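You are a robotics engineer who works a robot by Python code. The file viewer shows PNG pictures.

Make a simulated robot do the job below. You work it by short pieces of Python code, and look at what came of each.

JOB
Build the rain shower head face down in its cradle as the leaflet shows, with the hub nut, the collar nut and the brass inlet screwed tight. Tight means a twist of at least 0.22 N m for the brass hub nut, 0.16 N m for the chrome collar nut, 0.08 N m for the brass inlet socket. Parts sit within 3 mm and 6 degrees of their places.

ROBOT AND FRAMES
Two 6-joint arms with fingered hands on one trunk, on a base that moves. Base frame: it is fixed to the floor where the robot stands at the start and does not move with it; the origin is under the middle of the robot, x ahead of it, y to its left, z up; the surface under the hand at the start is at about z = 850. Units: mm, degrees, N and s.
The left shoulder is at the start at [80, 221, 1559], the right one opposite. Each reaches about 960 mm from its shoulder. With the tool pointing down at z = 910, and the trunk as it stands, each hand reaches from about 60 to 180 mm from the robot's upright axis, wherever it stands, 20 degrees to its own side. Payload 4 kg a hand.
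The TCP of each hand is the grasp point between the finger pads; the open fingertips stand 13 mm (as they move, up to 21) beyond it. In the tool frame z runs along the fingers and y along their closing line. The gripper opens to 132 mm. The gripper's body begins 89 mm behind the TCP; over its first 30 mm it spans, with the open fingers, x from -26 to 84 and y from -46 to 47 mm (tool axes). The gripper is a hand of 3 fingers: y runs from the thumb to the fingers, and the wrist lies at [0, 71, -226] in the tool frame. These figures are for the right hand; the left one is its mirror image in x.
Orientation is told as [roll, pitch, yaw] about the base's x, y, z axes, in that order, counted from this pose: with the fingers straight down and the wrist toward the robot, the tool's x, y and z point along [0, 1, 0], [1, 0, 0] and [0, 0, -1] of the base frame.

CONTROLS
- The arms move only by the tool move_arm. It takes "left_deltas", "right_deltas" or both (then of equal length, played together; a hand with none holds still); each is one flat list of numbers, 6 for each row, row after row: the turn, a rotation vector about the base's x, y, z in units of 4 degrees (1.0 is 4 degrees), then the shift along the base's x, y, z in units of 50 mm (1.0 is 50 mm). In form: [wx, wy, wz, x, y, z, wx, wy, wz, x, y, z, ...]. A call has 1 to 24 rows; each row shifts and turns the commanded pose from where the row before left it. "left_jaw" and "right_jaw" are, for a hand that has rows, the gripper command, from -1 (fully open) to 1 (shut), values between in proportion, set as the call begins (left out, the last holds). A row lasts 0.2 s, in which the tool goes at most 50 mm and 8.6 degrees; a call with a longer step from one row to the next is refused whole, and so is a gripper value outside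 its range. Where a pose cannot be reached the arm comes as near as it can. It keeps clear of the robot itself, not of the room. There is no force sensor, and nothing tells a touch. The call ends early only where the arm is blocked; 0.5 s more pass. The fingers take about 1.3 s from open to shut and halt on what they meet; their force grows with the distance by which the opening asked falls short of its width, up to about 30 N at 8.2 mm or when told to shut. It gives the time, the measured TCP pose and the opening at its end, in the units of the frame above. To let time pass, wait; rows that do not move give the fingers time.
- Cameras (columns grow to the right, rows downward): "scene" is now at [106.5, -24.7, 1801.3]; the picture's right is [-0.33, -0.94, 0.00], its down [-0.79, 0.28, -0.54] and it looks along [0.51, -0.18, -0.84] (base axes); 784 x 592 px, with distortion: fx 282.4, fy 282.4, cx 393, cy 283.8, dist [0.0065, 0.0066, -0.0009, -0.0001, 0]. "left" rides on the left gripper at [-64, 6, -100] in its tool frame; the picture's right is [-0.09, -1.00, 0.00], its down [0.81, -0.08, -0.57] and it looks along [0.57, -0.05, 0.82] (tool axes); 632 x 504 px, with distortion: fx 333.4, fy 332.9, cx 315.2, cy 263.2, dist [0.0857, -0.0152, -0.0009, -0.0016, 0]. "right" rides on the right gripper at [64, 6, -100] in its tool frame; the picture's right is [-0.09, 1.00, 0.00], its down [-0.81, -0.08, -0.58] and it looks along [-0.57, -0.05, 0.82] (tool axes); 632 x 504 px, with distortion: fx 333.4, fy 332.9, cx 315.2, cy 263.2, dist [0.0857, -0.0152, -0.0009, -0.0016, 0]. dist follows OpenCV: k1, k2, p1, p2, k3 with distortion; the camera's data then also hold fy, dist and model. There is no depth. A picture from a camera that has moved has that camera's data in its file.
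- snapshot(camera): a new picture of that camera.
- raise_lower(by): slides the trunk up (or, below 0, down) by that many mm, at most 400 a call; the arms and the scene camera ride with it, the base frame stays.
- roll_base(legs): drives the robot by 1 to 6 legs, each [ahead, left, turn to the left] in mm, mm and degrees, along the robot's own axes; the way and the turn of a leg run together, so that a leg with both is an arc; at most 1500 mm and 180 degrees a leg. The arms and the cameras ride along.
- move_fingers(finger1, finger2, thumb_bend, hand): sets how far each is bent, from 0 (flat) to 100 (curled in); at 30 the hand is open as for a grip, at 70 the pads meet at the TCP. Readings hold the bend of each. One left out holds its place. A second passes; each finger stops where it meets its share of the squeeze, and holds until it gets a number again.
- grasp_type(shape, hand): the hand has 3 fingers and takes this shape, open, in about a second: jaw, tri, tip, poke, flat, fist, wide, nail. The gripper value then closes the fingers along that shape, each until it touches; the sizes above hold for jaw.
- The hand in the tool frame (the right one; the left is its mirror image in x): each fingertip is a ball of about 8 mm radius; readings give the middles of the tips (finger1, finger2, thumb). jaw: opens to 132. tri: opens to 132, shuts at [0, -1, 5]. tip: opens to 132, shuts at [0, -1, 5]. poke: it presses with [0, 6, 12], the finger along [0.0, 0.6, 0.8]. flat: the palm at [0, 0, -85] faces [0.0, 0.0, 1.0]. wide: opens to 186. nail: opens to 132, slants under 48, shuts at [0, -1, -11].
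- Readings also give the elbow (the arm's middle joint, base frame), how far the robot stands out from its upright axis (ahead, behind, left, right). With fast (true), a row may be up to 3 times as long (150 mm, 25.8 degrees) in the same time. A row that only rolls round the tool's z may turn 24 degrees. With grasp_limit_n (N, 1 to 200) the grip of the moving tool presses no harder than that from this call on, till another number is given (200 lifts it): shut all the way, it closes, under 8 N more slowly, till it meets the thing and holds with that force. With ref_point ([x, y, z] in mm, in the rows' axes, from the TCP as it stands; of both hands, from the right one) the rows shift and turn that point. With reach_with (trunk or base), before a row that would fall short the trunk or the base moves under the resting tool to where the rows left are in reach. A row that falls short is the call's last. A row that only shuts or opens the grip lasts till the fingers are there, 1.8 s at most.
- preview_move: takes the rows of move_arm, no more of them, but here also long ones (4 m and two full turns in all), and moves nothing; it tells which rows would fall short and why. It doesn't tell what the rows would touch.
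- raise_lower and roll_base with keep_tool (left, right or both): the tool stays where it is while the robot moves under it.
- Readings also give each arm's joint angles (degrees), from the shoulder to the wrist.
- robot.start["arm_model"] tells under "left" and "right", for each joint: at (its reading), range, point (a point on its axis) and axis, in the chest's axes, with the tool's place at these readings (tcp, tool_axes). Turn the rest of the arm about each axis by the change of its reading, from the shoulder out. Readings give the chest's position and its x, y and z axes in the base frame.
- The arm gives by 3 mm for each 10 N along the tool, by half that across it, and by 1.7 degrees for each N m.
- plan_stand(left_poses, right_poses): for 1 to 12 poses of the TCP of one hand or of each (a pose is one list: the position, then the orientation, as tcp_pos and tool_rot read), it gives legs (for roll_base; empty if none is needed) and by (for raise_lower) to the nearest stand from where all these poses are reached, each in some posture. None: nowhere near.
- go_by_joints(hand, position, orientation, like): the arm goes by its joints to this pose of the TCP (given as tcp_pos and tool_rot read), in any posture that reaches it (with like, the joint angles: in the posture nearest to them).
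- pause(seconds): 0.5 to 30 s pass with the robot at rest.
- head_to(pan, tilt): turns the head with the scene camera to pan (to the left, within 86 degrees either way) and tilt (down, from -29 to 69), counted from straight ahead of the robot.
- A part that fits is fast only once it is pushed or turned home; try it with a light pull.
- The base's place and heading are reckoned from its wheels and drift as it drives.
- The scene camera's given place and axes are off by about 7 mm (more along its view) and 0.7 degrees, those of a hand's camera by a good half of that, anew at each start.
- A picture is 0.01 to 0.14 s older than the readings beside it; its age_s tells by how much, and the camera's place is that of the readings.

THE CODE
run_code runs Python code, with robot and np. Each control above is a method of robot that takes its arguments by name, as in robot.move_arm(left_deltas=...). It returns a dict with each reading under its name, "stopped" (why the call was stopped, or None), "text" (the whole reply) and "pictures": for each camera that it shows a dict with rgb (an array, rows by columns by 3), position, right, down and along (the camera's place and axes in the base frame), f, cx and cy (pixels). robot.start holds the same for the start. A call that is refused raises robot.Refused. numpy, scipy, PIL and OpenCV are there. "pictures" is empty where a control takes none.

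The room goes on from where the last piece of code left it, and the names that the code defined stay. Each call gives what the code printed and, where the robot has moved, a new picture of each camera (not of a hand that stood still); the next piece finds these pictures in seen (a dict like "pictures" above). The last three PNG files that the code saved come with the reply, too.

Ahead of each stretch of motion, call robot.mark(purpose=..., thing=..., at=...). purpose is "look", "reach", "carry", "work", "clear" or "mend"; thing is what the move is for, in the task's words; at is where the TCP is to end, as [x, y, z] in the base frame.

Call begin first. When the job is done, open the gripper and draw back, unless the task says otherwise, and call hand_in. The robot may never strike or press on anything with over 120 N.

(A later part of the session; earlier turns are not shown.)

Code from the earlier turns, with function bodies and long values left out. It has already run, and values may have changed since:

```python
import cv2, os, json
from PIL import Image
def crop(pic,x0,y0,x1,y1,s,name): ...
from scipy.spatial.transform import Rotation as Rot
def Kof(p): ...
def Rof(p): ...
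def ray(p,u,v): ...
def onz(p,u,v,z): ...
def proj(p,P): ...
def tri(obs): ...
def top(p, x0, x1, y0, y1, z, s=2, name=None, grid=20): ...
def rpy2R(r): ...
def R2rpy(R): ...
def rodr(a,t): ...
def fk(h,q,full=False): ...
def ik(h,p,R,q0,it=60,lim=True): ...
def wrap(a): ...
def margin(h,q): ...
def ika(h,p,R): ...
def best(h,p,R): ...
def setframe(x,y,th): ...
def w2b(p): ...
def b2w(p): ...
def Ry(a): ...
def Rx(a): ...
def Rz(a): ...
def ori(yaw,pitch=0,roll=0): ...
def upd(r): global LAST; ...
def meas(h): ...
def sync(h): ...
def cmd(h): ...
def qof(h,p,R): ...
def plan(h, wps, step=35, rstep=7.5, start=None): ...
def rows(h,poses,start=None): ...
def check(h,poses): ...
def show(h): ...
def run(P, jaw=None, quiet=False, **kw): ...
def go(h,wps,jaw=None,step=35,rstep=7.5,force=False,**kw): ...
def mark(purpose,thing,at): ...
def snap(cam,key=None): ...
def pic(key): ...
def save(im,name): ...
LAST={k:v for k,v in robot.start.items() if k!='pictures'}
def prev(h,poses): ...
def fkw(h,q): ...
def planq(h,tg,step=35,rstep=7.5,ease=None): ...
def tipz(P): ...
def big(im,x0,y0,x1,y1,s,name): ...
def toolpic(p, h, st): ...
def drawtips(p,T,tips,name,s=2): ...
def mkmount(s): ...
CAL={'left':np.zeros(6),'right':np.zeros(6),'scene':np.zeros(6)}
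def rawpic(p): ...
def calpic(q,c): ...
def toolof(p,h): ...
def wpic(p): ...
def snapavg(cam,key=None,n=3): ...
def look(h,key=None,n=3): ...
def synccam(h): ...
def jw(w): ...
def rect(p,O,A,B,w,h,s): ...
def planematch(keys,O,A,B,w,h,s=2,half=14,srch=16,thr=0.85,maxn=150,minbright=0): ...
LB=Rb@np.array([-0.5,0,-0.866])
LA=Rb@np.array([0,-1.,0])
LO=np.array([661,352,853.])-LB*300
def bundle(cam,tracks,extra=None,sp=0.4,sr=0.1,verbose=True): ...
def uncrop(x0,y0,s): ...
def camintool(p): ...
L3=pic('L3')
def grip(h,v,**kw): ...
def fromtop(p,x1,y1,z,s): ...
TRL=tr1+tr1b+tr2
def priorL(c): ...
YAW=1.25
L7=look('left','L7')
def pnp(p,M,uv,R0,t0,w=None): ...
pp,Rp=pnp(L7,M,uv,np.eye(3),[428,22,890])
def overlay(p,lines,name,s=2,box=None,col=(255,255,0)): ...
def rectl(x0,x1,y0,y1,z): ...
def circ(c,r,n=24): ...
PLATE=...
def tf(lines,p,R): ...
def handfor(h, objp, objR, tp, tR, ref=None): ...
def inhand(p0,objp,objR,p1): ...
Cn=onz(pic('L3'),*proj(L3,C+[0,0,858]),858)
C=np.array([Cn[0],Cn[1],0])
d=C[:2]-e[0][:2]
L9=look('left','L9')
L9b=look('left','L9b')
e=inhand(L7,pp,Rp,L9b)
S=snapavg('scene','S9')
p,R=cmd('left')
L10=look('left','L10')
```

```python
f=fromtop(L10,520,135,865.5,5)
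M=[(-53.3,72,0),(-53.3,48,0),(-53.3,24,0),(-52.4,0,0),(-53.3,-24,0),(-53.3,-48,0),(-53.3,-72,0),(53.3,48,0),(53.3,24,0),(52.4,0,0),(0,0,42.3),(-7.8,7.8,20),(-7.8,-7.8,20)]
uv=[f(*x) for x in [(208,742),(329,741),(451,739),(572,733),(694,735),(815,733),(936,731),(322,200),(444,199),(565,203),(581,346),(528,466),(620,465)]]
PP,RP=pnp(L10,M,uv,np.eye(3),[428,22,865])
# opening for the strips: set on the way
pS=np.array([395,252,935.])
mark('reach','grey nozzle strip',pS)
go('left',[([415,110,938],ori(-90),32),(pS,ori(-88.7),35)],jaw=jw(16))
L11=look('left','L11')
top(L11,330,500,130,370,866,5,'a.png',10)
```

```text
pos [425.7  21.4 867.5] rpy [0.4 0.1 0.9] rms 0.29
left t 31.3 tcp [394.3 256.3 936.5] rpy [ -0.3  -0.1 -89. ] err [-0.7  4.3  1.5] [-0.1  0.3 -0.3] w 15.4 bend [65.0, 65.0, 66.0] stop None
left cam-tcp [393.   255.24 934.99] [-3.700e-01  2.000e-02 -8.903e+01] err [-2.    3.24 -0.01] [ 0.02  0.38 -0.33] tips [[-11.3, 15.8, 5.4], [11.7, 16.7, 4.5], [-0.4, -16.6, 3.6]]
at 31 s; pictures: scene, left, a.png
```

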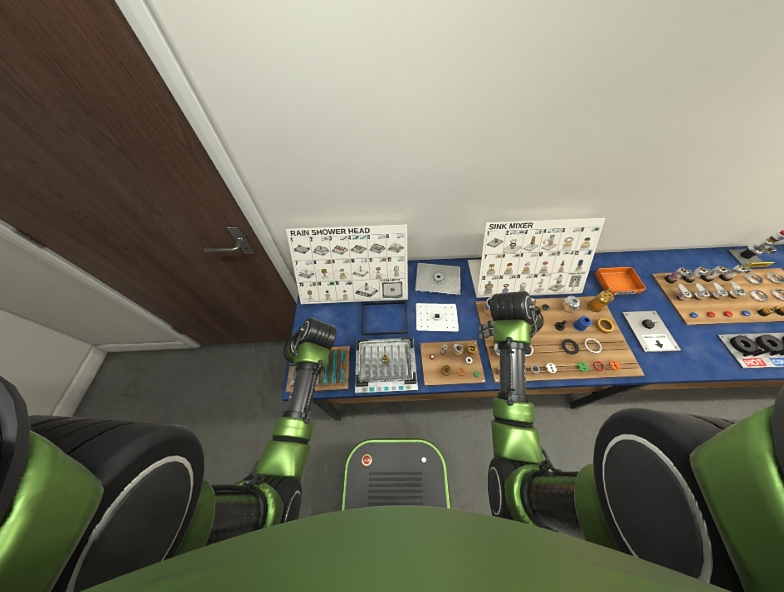

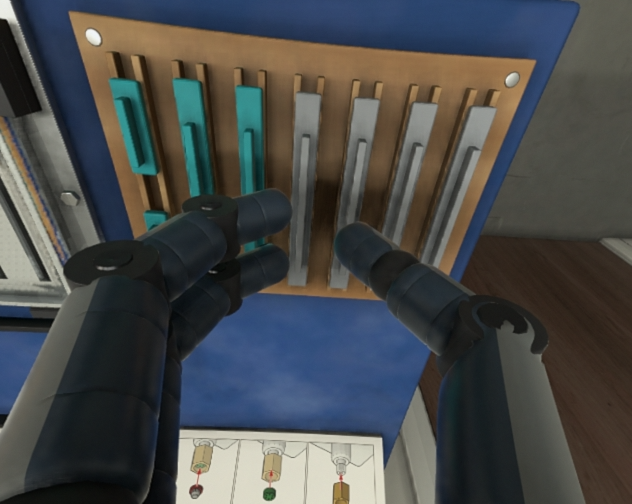

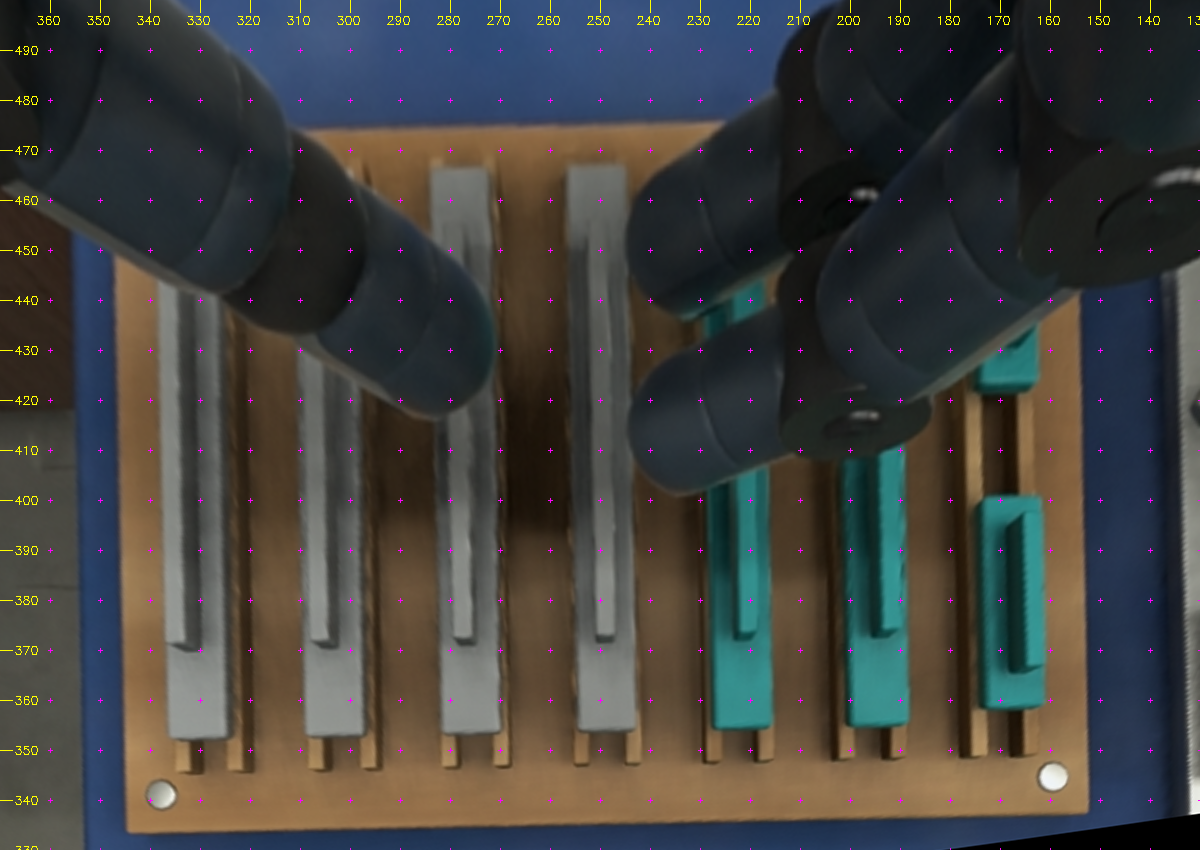

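```python
L11=look('left','L11')
big(L11['rgb'],90,40,520,310,3.2,'a.png')
big(pic('L3')['rgb'],280,0,632,220,4,'b.png')
big(pic('L1')['rgb'],180,85,390,225,6,'c.png')
```

```text
left cam-tcp [393.   255.24 934.99] [-3.700e-01  2.000e-02 -8.903e+01] err [-2.    3.24 -0.01] [ 0.02  0.38 -0.33] tips [[-11.3, 15.8, 5.4], [11.7, 16.7, 4.5], [-0.4, -16.6, 3.6]]
at 31 s; pictures: a.png, b.png, c.png
```

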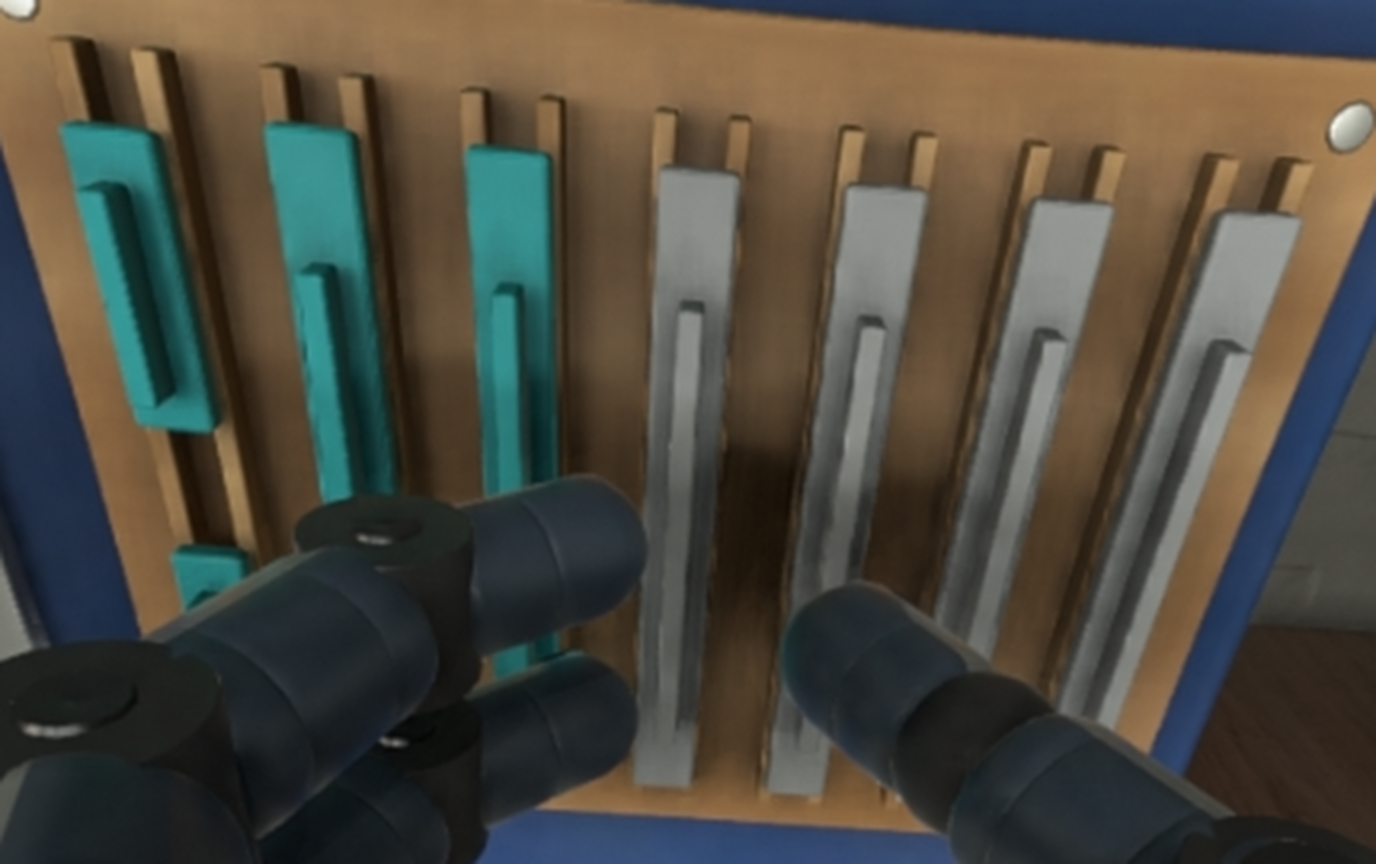

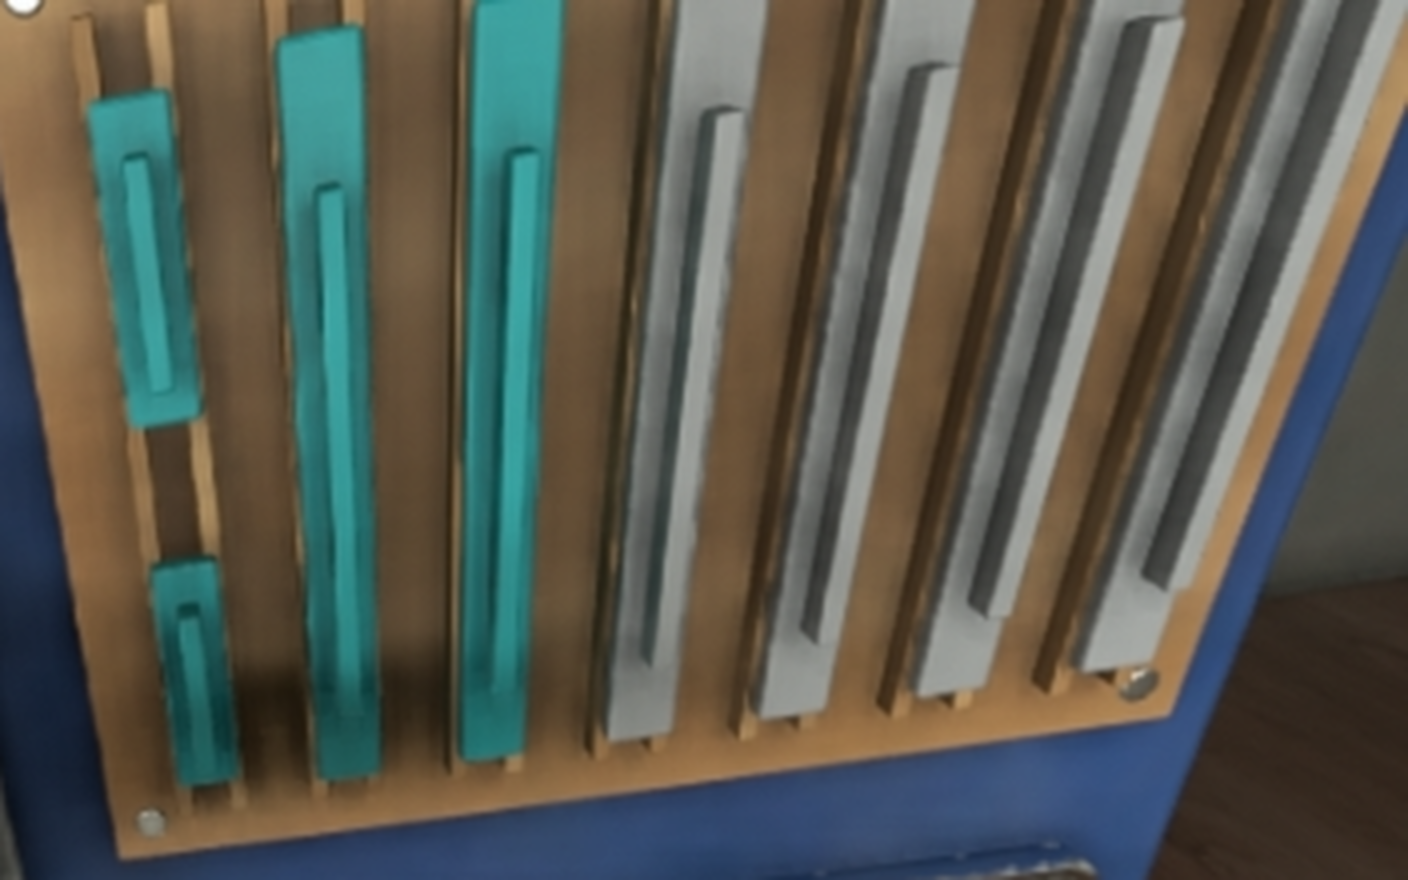

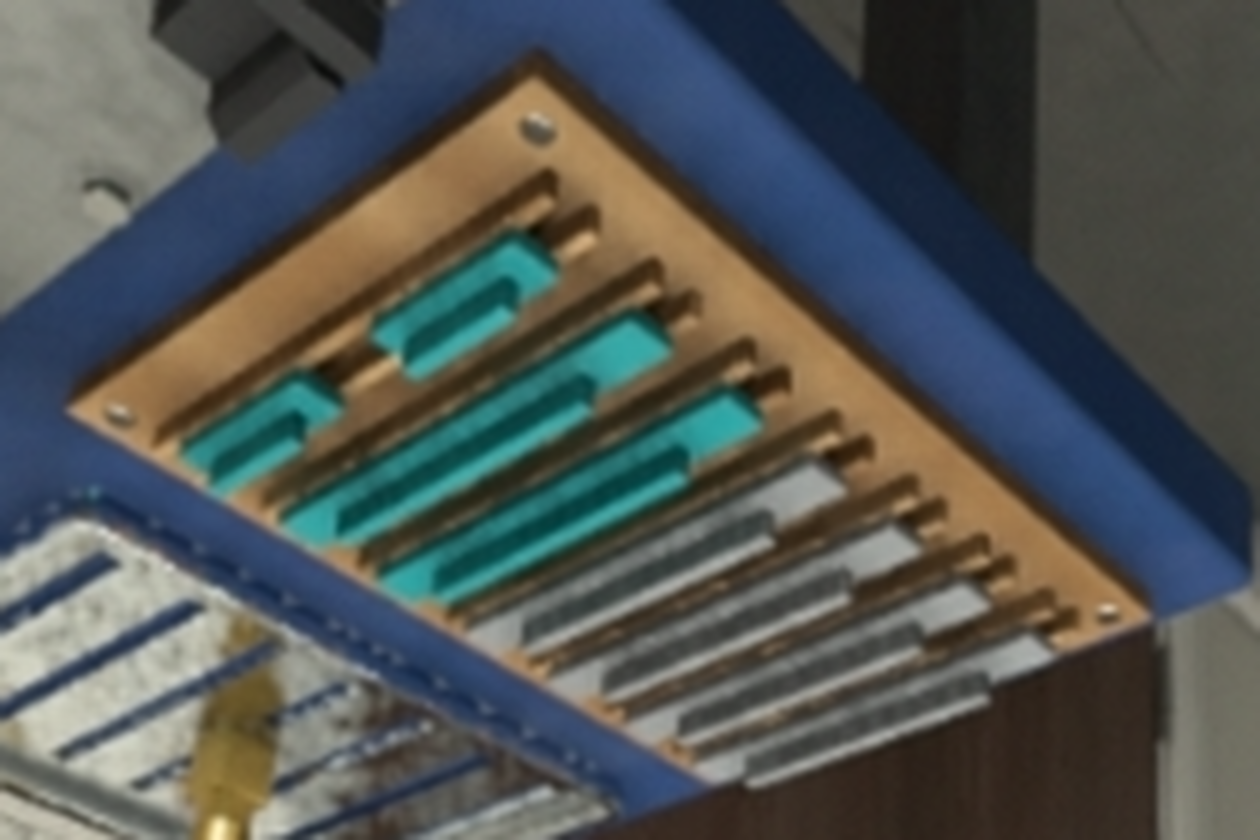

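```python
a=uncrop(90,40,3.2);b=uncrop(280,0,4)
pk={'finS':((97,191),(135,158)),'finT1':((315,275),(330,192)),'finT2':((508,294),(525,153)),'finG1':((692,310),(730,113)),'finG2':((874,326),(938,68)),'finG3':((1053,340),(1168,18)),
'bodyS':((108,127),(128,97)),'bodyT1':((311,126),(319,33)),'bodySfar':((175,430),(166,420)),'finSfar':((147,407),(161,392)),'bodyG1far':((663,786),(640,739)),'bodyG2far':((796,795),(792,715))}
L3=pic('L3')
for k,(u,v) in pk.items():
    X,e=tri([(L11,*a(*u)),(L3,*b(*v))]);print(k,X.round(1),e)
tr3=[{'L11':a(*u),'L3':b(*v)} for u,v in pk.values()]
t4,ims=planematch(['L3','L10','L11','L2'],LO,LA,LB,420,300,2,srch=24,minbright=110)
c,X=bundle('left',TRL+t4+tr3,priorL,sp=0.6,sr=0.12);print(X[-len(tr3):].round(1))
```

```text
finS [365.3 167.6 873.1] [array([-0., -0.]), array([0., 0.])]
finT1 [372.6 194.9 872.6] [array([0. , 0.1]), array([-0. , -0.1])]
finT2 [371.9 222.2 872.7] [array([0., 0.]), array([-0., -0.])]
finG1 [371.  249.3 874.1] [array([0.1, 0.6]), array([-0.1, -0.5])]
finG2 [370.6 276.4 873. ] [array([0., 0.]), array([-0., -0.])]
finG3 [369.4 302.3 876.6] [array([0.1, 0.3]), array([-0.1, -0.3])]
bodyS [358.9 167.4 865.5] [array([0.2, 0.5]), array([-0.1, -0.4])]
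bodyT1 [355.3 194.6 865.1] [array([0.2, 0.7]), array([-0.1, -0.6])]
bodySfar [400.2 168.3 867.6] [array([-0.1, -0.3]), array([0.1, 0.2])]
finSfar [394.6 167.9 873.9] [array([0., 0.]), array([-0., -0.])]
bodyG1far [466.8 251.3 866.8] [array([0.2, 0.3]), array([-0.2, -0.2])]
bodyG2far [466.1 278.6 866.8] [array([-0. , -0.1]), array([0.1, 0.1])]
cal [ 1.31  0.66 -2.84  0.17  0.25 -0.3 ] sd [0.92 1.19 1.47 0.18 0.14 0.14] rms 0.38
  L10 31 [ 0.18 -0.22 -0.3  -0.01  0.03  0.13]
  L11 23 [-0.22  0.01 -0.07  0.07  0.09 -0.04]
  L2 156 [ 0.18 -0.2  -0.04 -0.02 -0.1  -0.11]
  L3 221 [-0.15  0.12 -0.24 -0.01  0.09 -0.05]
  L4 71 [-0.32 -0.2   0.6  -0.15 -0.04  0.08]
  L5 30 [ 0.3   0.51 -0.06  0.13 -0.04 -0.04]
[[365.4 167.3 873. ]
 [372.7 194.6 872.6]
 [372.  221.9 872.7]
 [371.2 248.9 873.8]
 [370.8 276.  872.9]
 [369.6 302.  876.3]
 [358.9 167.  865.4]
 [355.4 194.2 864.9]
 [400.4 168.  867.6]
 [394.7 167.6 874. ]
 [466.8 250.8 866.9]
 [466.2 278.2 866.9]]
at 31 s; pictures: none, as the robot has not moved
```

```python
CAL['left']=c
L11=pic('L11');T=camintool(L11);print(T['position'])
def onx(p,u,v,x):
    d=ray(p,u,v);o=p['position'];return o+d*(x-o[0])/d[0]
for x in (-19,-21,-23): print(x,onx(T,*a(385,530),x).round(1),onx(T,*a(72,700),x-2).round(1), onx(T,*a(412,730),x+24).round(1))
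print('tip corner',onx(T,*a(595,478),-12).round(1),'tip inner',onx(T,*a(648,545),-12).round(1))
print('thumb corner',onx(T,*a(860,582),0).round(1),'inner',onx(T,*a(783,650),0).round(1),'knuckle',onx(T,*a(975,750),0).round(1))
drawtips(L11,T,L11['tips'],'a.png',4)
im=np.array(Image.open('a.png'));save(im[650:1350,500:1900],'a.png')
S=snapavg('scene','S11')
```

```text
[ -65.20685318    4.79898773 -102.70337012]
-19 [-19.   32.2 -11.3] [-21.   43.7 -43.5] [ 5.  32.1 -9.9]
-21 [-21.   31.  -15.3] [-23.   41.9 -46.2] [  3.   31.3 -12.6]
-23 [-23.   29.8 -19.2] [-25.   40.2 -48.9] [  1.   30.5 -15.2]
tip corner [-12.   15.9  21.1] tip inner [-12.    8.5   4.2]
thumb corner [  0.  -18.9  22.3] inner [ 0.  -7.9  3.9] knuckle [  0.  -27.3 -13.3]
at 31 s; pictures: a.png
```

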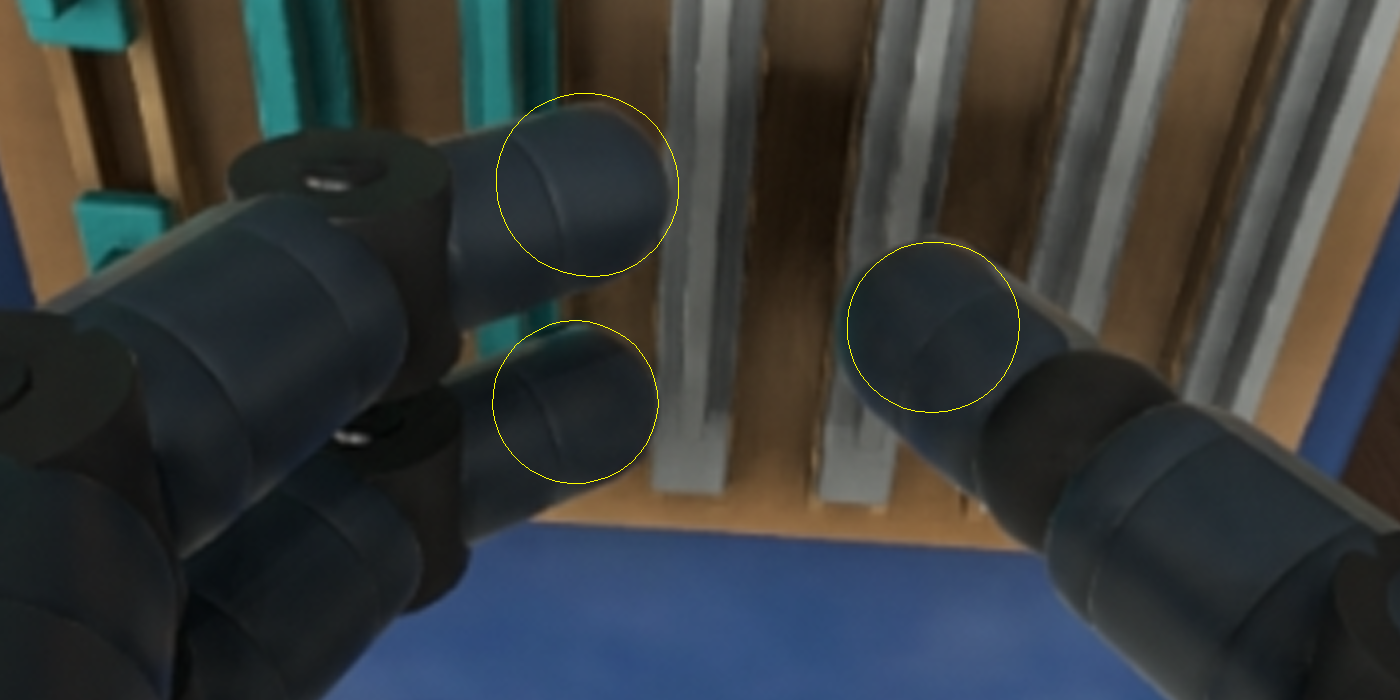

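```python
h3='''
def look(h,key=None,n=2,wait=0.4):
    if wait: time.sleep(wait)
    q=snapavg(h,key,n);p,R=q['tool'];pc,Rc=cmd(h)
    print(h,'cam-tcp',p.round(1),R2rpy(R).round(1),'err',(p-pc).round(1),np.degrees(Rot.from_matrix(R@Rc.T).as_rotvec()).round(1),'tips',LAST[h+'_fingertips'])
    return q
def strip_lines(L=112.5,Lf=79):
    return [rectl(-L/2,L/2,-5.75,5.75,0),rectl(-Lf/2,Lf/2,-1.8,1.8,7.2)]
'''
exec(h3)
SY=1.2
SUP={k:np.array([410.4,249.7,866])+Rz(SY)@np.array([0,27.2*i,0]) for k,i in dict(T1=-2,T2=-1,G1=0,G2=1,G3=2,G4=3).items()}
g=SUP['G4']+[0,0,12]
mark('reach','grey nozzle strip',g)
go('left',[(g+[-2,-12,32],ori(-90+SY),30),(g+[0,0,14],None,10)],jaw=jw(12))
L12=look('left','L12')
overlay(L12,sum([tf(strip_lines(),SUP[k],Rz(SY)) for k in SUP],[]),'a.png')
```

```text
left t 32.9 tcp [407.7 330.7 894.6] rpy [ -0.3  -0.2 -89. ] err [-0.9 -0.5  2.6] [-0.2  0.3 -0.2] w 12.1 bend [67.0, 67.0, 66.0] stop None
left cam-tcp [407.  329.6 891.5] [ -0.4  -0.2 -89.1] err [-1.7 -1.7 -0.5] [-0.2  0.4 -0.3] tips [[-11.6, 13.8, 5.3], [11.9, 13.0, 4.8], [-0.6, -15.0, 3.8]]
at 33 s; pictures: scene, left, a.png
```

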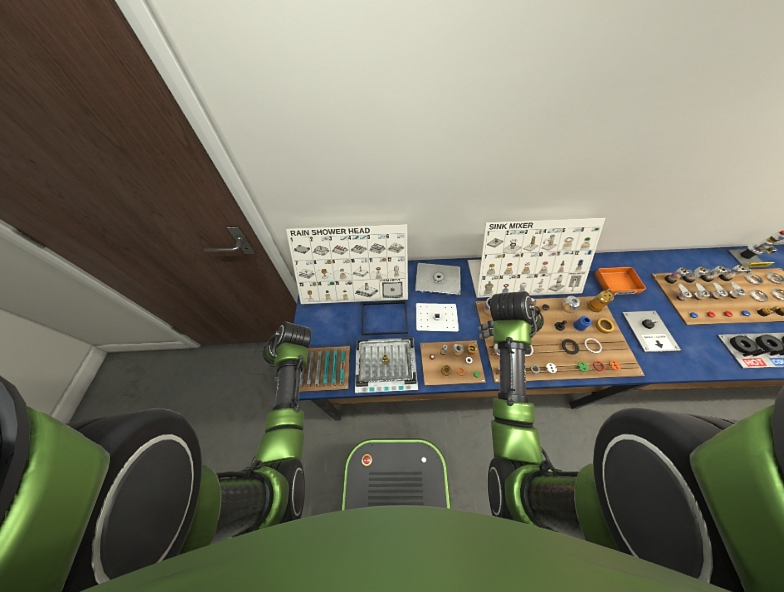

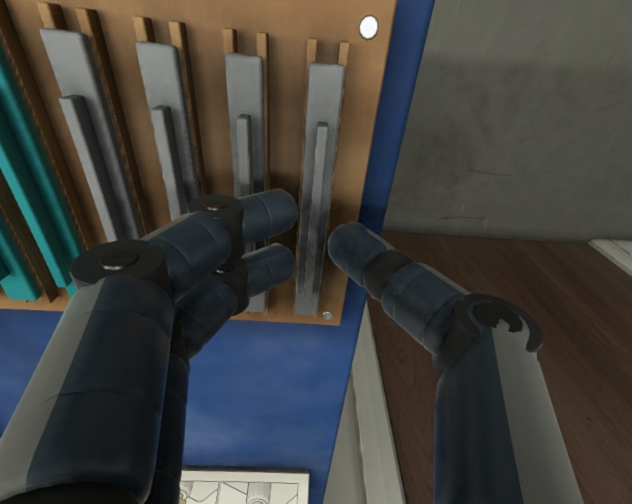

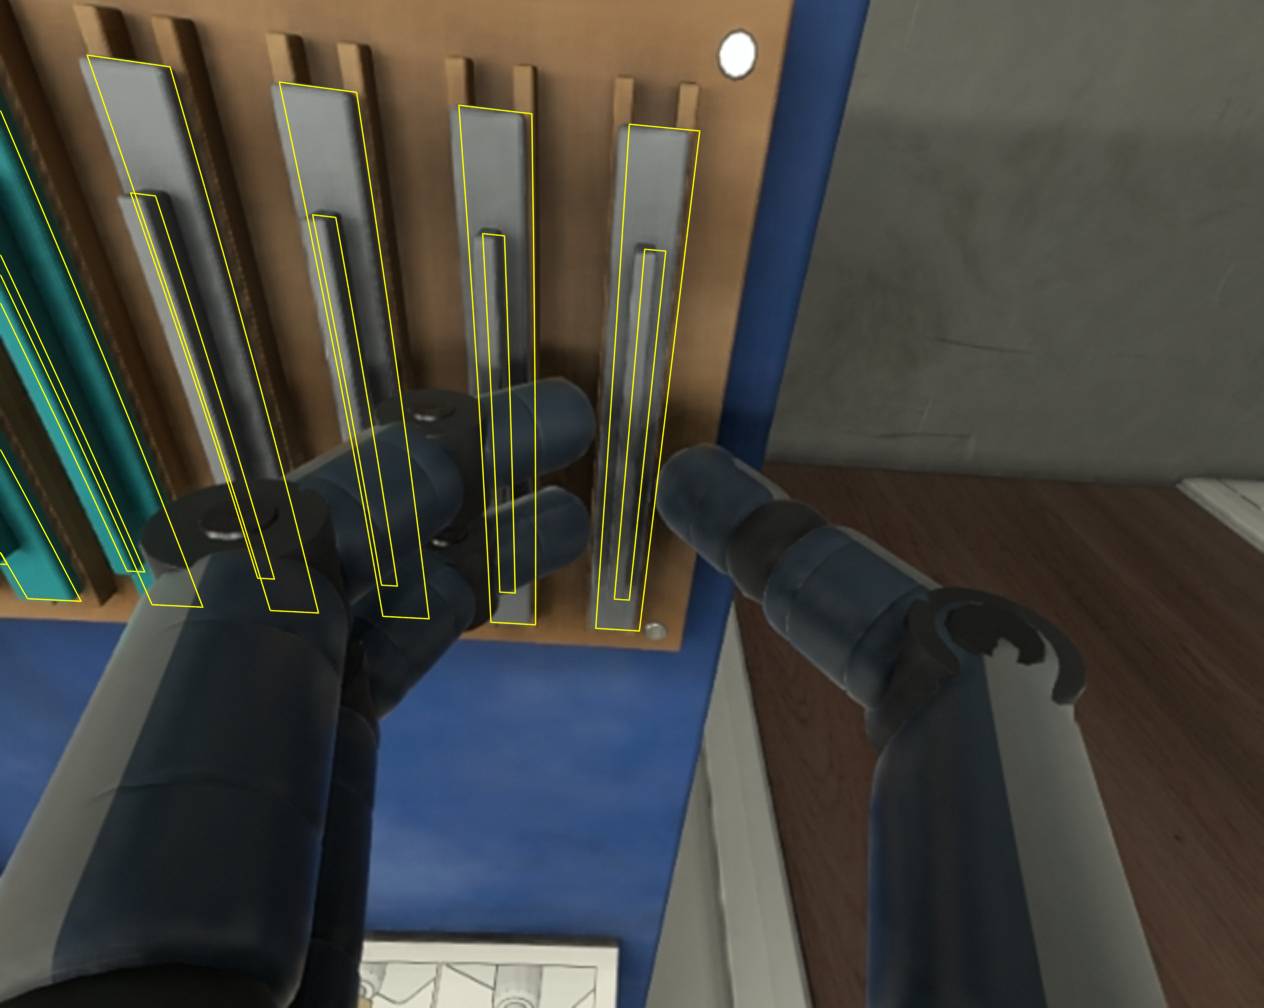

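```python
h4='''
from scipy.ndimage import map_coordinates,gaussian_filter
from scipy.optimize import minimize
import itertools
def samples(lines,ds=1.5):
    P=[];D=[]
    for L in lines:
        L=np.array(L,float)
        for a,b in zip(L[:-1],L[1:]):
            l=np.linalg.norm(b-a);n=max(1,int(round(l/ds)))
            for i in range(n):P.append(a+(b-a)*(i+.5)/n);D.append((b-a)/l)
    return np.array(P),np.array(D)
def fingermask(p,h,r=(9.5,13,17)):
    # rough silhouette of the fingers: tip ball, distal link and the links above
    T=camintool(p);m=np.zeros(p['rgb'].shape[:2],np.uint8)
    for t in p['tips']:
        t=np.array(t,float);s=1 if t is not None and (t[1]>0 if abs(t[1])>6 else abs(t[0])>6) else -1
        k1=t+[0,s*14,-19];k2=t+[0,s*26,-52];k3=t+[0,s*26,-95]
        for A,B,ra,rb in ((t,k1,r[0],r[1]),(k1,k2,r[1],r[2]),(k2,k3,r[2],r[2]+3)):
            for u in np.linspace(0,1,14):
                c=A+(B-A)*u;d=(c-T['position'])@T['along'];uv=proj(T,c)
                if d>15 and abs(uv).max()<3000: cv2.circle(m,(int(uv[0]),int(uv[1])),int((ra+(rb-ra)*u)*333/d),1,-1)
    return m
def edgefit(p,lines,pos,R,dof='xyw',rng=None,mask=None,g0=6.,ds=1.5,verbose=True,sig=(1.6,0.8)):
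    P,D=samples(lines,ds);I=p['rgb'].astype(np.float32);H,W=I.shape[:2]
    ix={'x':0,'y':1,'z':2,'r':3,'p':4,'w':5};sel=[ix[c] for c in dof]
    def pose(v):
        x=np.zeros(6);x[sel]=v
        return np.asarray(pos,float)+x[:3],Rot.from_euler('xyz',x[3:],degrees=True).as_matrix()@R
    uv=proj(p,P@R.T+pos);ok=(uv[:,0]>5)&(uv[:,0]<W-6)&(uv[:,1]>5)&(uv[:,1]<H-6)
    if mask is not None: ok[ok]&=mask[uv[ok,1].astype(int),uv[ok,0].astype(int)]==0
    P=P[ok];D=D[ok]
    t=proj(p,(P+D*.5)@R.T+pos)-proj(p,P@R.T+pos);t/=np.linalg.norm(t,axis=1)[:,None]+1e-9;n=np.stack([-t[:,1],t[:,0]],1)
    v=np.zeros(len(sel))
    for si,s in enumerate(sig):
        gx=gaussian_filter(I,(s,s,0),order=(0,1,0))*s;gy=gaussian_filter(I,(s,s,0),order=(1,0,0))*s
        def score(v):
            q,Q=pose(v);u=proj(p,P@Q.T+q).astype(np.float32)
            a=cv2.remap(gx,u[None,:,0],u[None,:,1],cv2.INTER_CUBIC)[0];b=cv2.remap(gy,u[None,:,0],u[None,:,1],cv2.INTER_CUBIC)[0]
            g=np.linalg.norm(a*n[:,:1]+b*n[:,1:],axis=1)
            return -np.mean(g/(g+g0))
        if si==0 and rng:
            grid=[np.arange(-rng.get(c,0),rng.get(c,0)+1e-6,0.6 if c in 'xy' else 1.0) if rng.get(c,0) else [0] for c in dof]
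            v=np.array(min(itertools.product(*grid),key=lambda v:score(np.array(v))))
        for rep in range(2):
            r=minimize(score,v,method='Nelder-Mead',options=dict(initial_simplex=np.vstack([v,v+np.eye(len(v))*0.4]),xatol=0.02,fatol=1e-5,maxfev=600));v=r.x
    q,Q=pose(v)
    if verbose: print('fit',q.round(1),Rot.from_matrix(Q).as_euler('xyz',degrees=True).round(1),'shift',v.round(1),'score %.2f n %d'%(-r.fun,len(P)))
    return q,Q
def intool(p,q,Q=None):
    a,A=p['tool'];return A.T@(q-a)
'''
exec(h4)
m=fingermask(L12,'left')
rel=[np.array(L)+[0,27.2*i,0] for i in (0,-1,-2,-3) for L in strip_lines()]
q,Q=edgefit(L12,rel,SUP['G4'],Rz(SY),'xyzw',dict(x=1.8,y=2.4,z=2),m)
q4,Q4=edgefit(L12,strip_lines(),q,Q,'xyw',dict(x=1.2,y=1.2),m)
print(intool(L12,q4))
im=overlay(L12,tf(rel,q,Q),None);im[cv2.resize(m,None,fx=2,fy=2)>0]//=2;save(im[:700,:900],'a.png')
```

```text
fit [409.2 329.5 866.6] [0.  0.  0.8] shift [ 0.5 -1.8  0.6 -0.4] score 0.67 n 666
fit [409.  329.4 866.6] [0.  0.  0.9] shift [-0.1 -0.   0.1] score 0.64 n 257
[ 2.18873005  0.12648938 24.83888846]
at 33 s; pictures: a.png
```

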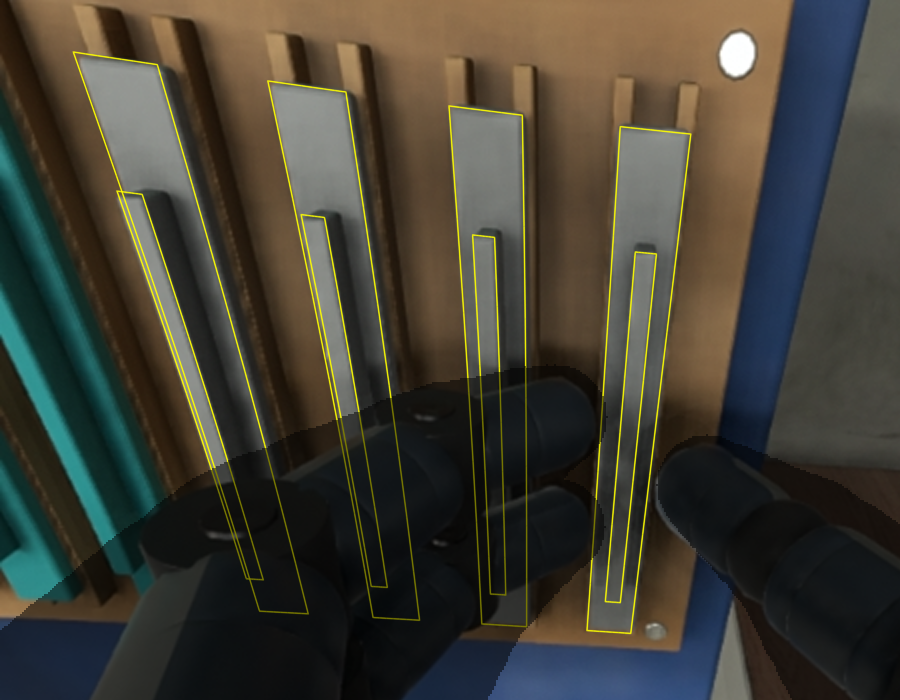

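```python
def aimrel(h,p,q,want):
    pc,Rc=cmd(h);return pc+p['tool'][1]@(intool(p,q)-np.array(want,float))
t=aimrel('left',L12,q4,[0,-0.6,11.8]);print(t)
go('left',[(t,None,7)],quiet=True)
run({'left':[cmd('left')]},{'left':1},grasp_limit_n=8)
L13=look('left','L13')
m=fingermask(L13,'left')
q,Q=edgefit(L13,strip_lines(),q4,Q4,'xyzw',dict(x=1.8,y=2.4,z=2),m);print(intool(L13,q))
overlay(L13,tf(strip_lines(),q,Q),'a.png',3,(150,0,480,370))
```

```text
[410.80520421 330.54987942 878.94912481]
left t 35.2 tcp [411.1 331.  881.2] rpy [ -0.3  -0.1 -89. ] err [0.3 0.4 2.3] [-0.1  0.3 -0.2] w 1.6 bend [70.0, 70.0, 71.0] stop None
left cam-tcp [409.5 330.8 879.4] [ -0.3  -0.  -88.9] err [-1.3  0.2  0.5] [-0.   0.3 -0.1] tips [[-11.5, 8.9, 5.2], [12.1, 8.6, 5.4], [0.2, -8.9, 3.9]]
fit [408.9 329.9 867.1] [0.  0.  1.5] shift [-0.2  0.5  0.5  0.6] score 0.62 n 191
[-0.59711902  0.78874447 12.35035638]
at 35 s; pictures: scene, left, a.png
```

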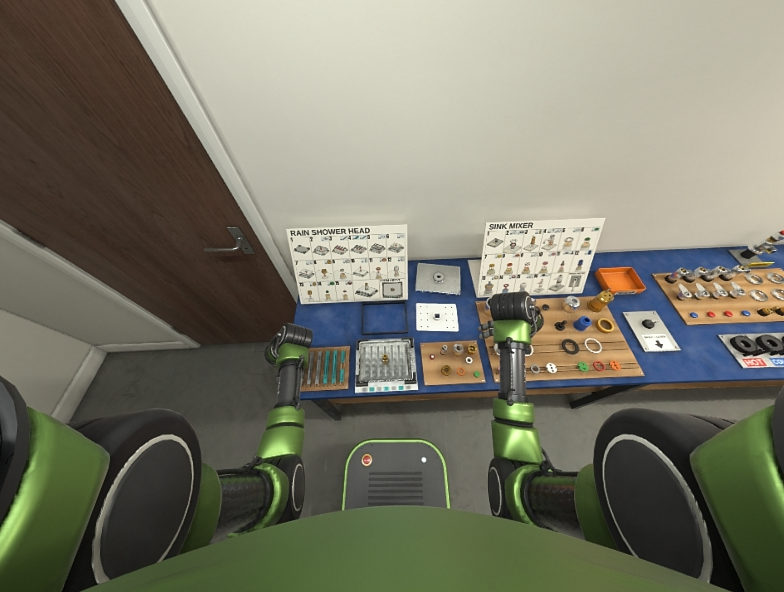

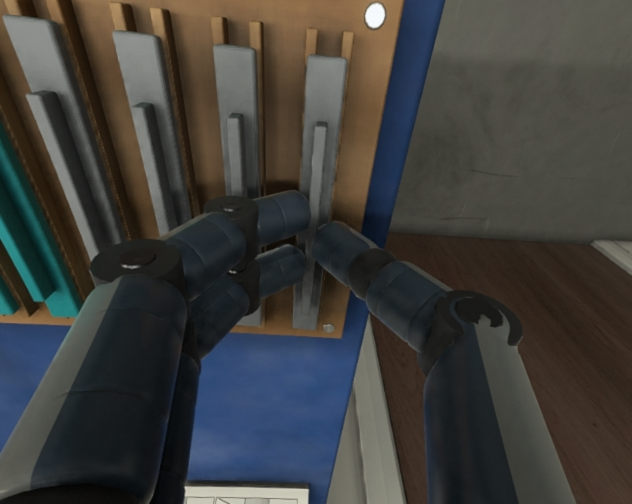

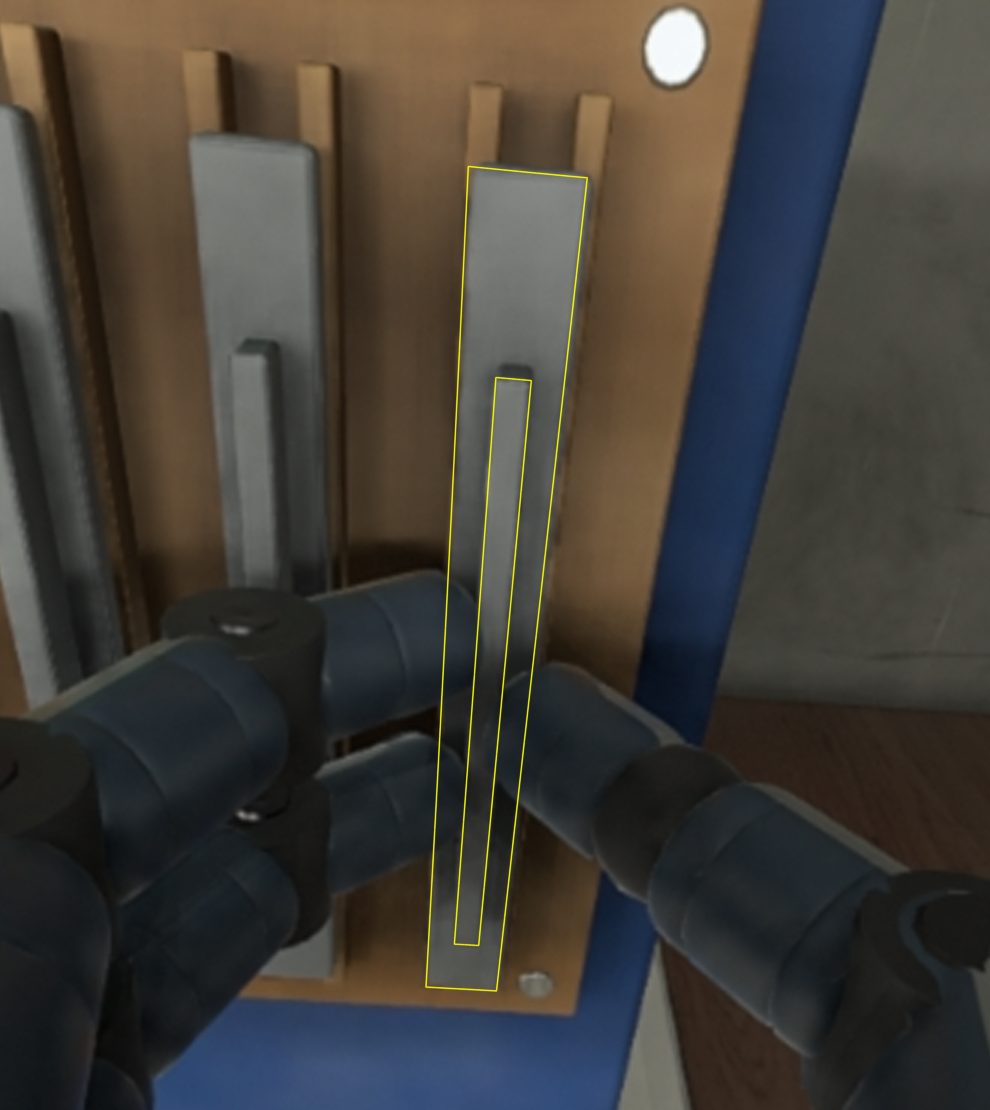

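```python
L10=pic('L10');L4=pic('L4');L3=pic('L3');L5=pic('L5')
ims=[]
for p,box in ((L10,(430,0,560,130)),(L10,(30,0,160,130)),(L4,(410,80,540,210)),(L4,(130,50,260,180)),(L3,(325,220,455,350)),(pic('L11'),(0,100,130,230))):
    ims.append(cv2.resize(p['rgb'][box[1]:box[3],box[0]:box[2]],None,fx=4,fy=4,interpolation=cv2.INTER_CUBIC))
save(np.vstack([np.hstack(ims[:3]),np.hstack(ims[3:])]),'a.png')
def rrect(hx,hy,r,z):
    P=[]
    for cx,cy,a0 in ((hx-r,hy-r,0),(-hx+r,hy-r,90),(-hx+r,-hy+r,180),(hx-r,-hy+r,270)):
        P+=[(cx+r*np.cos(np.radians(a)),cy+r*np.sin(np.radians(a)),z) for a in np.linspace(a0,a0+90,5)]
    return np.array(P+P[:1])
P0=np.array([583.6,261.4,853.4]);R0p=Rz(1.3)
for z in (8,10,12,14):
    o=[]
    for p,c0,Rr,uvs in ((L4,P0,R0p,[(152.5,80),(165,66),(500,105),(320,84)]),(L3,P0,R0p,[(338.5,250),(440,229),(352,335)]),(L10,PP,RP,[(521,45),(53,8),(330,23)])):
        o.append([((onz(p,*u,c0[2]+z)-c0)@Rr)[:2].round(1).tolist() for u in uvs])
    print(z,o)
```

```text
8 [[[-62.7, -88.1], [-69.3, -80.8], [-66.2, 88.1], [-69.3, -5.2]], [[-62.9, -89.2], [-72.1, -1.3], [57.0, -86.0]], [[-65.7, 87.1], [-63.4, -87.6], [-68.6, 12.8]]]
10 [[[-63.0, -87.3], [-69.6, -80.1], [-66.5, 87.1], [-69.5, -5.3]], [[-64.4, -89.2], [-73.5, -2.0], [54.6, -86.0]], [[-65.7, 86.1], [-63.5, -86.4], [-68.6, 12.8]]]
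12 [[[-63.3, -86.4], [-69.8, -79.4], [-66.8, 86.1], [-69.8, -5.3]], [[-65.8, -89.1], [-74.9, -2.7], [52.1, -86.0]], [[-65.8, 85.2], [-63.6, -85.2], [-68.6, 12.7]]]
14 [[[-63.6, -85.6], [-70.1, -78.6], [-67.1, 85.1], [-70.0, -5.3]], [[-67.3, -89.1], [-76.3, -3.4], [49.6, -86.0]], [[-65.8, 84.2], [-63.6, -84.0], [-68.6, 12.7]]]
at 35 s; pictures: a.png
```

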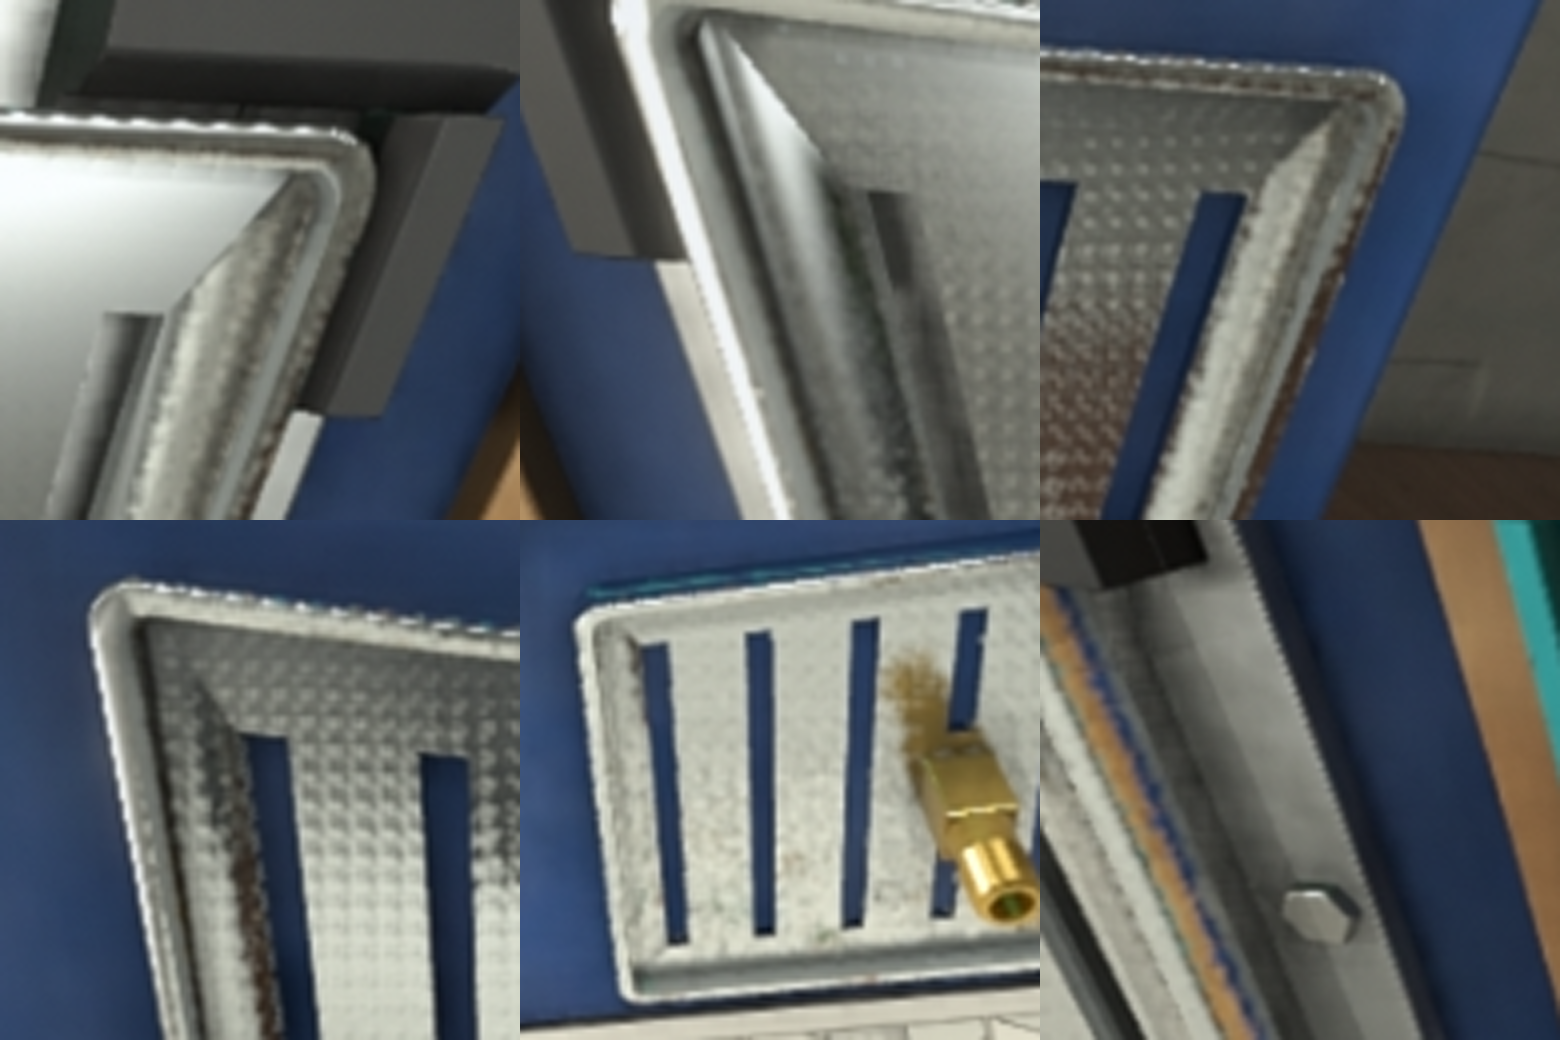

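```python
PP=np.array([425.9,21.4,866.7]);PY=1.0;RP=Rz(PY)
def slot(y,x=0,z=0): return PP+RP@np.array([x,y,z])
p,R=cmd('left')
hov=slot(72)+[0.5,0,29]
mark('carry','grey nozzle strip',slot(72)+[0,0,15])
go('left',[(p+[0,0,16],None,8),(p+[0,-25,32],None,25),(hov+[0,40,14],ori(-90+PY),42),(hov+[0,6,8],None,25),(hov,None,8)])
L14=look('left','L14')
m=fingermask(L14,'left')
e=inhand(L13,q,Q,L14)
qs,Qs=edgefit(L14,strip_lines(),*e,'xyzrw',dict(x=1.2,y=1.2,z=1),m);print(intool(L14,qs))
overlay(L14,tf(strip_lines(),qs,Qs)+tf(PLATE,PP,RP),'a.png',2.5,(0,0,520,370))
```

```text
left t 38.4 tcp [423.7  93.4 897.9] rpy [ -0.3  -0.1 -89. ] err [-1.5  0.   2.2] [-0.1  0.3 -0. ] w 1.5 bend [70.0, 70.0, 71.0] stop None
left cam-tcp [424.5  93.7 898.6] [ -0.3  -0.  -88.9] err [-0.6  0.3  2.9] [-0.   0.3  0.1] tips [[-11.5, 8.9, 5.2], [11.5, 7.9, 5.3], [0.1, -8.4, 4.6]]
fit [423.7  93.  886.6] [ 2.4 -0.1  2. ] shift [-0.2  0.2  0.3  2.4  0.6] score 0.65 n 191
[-0.82748579  0.62494398 12.05017169]
at 38 s; pictures: scene, left, a.png
```

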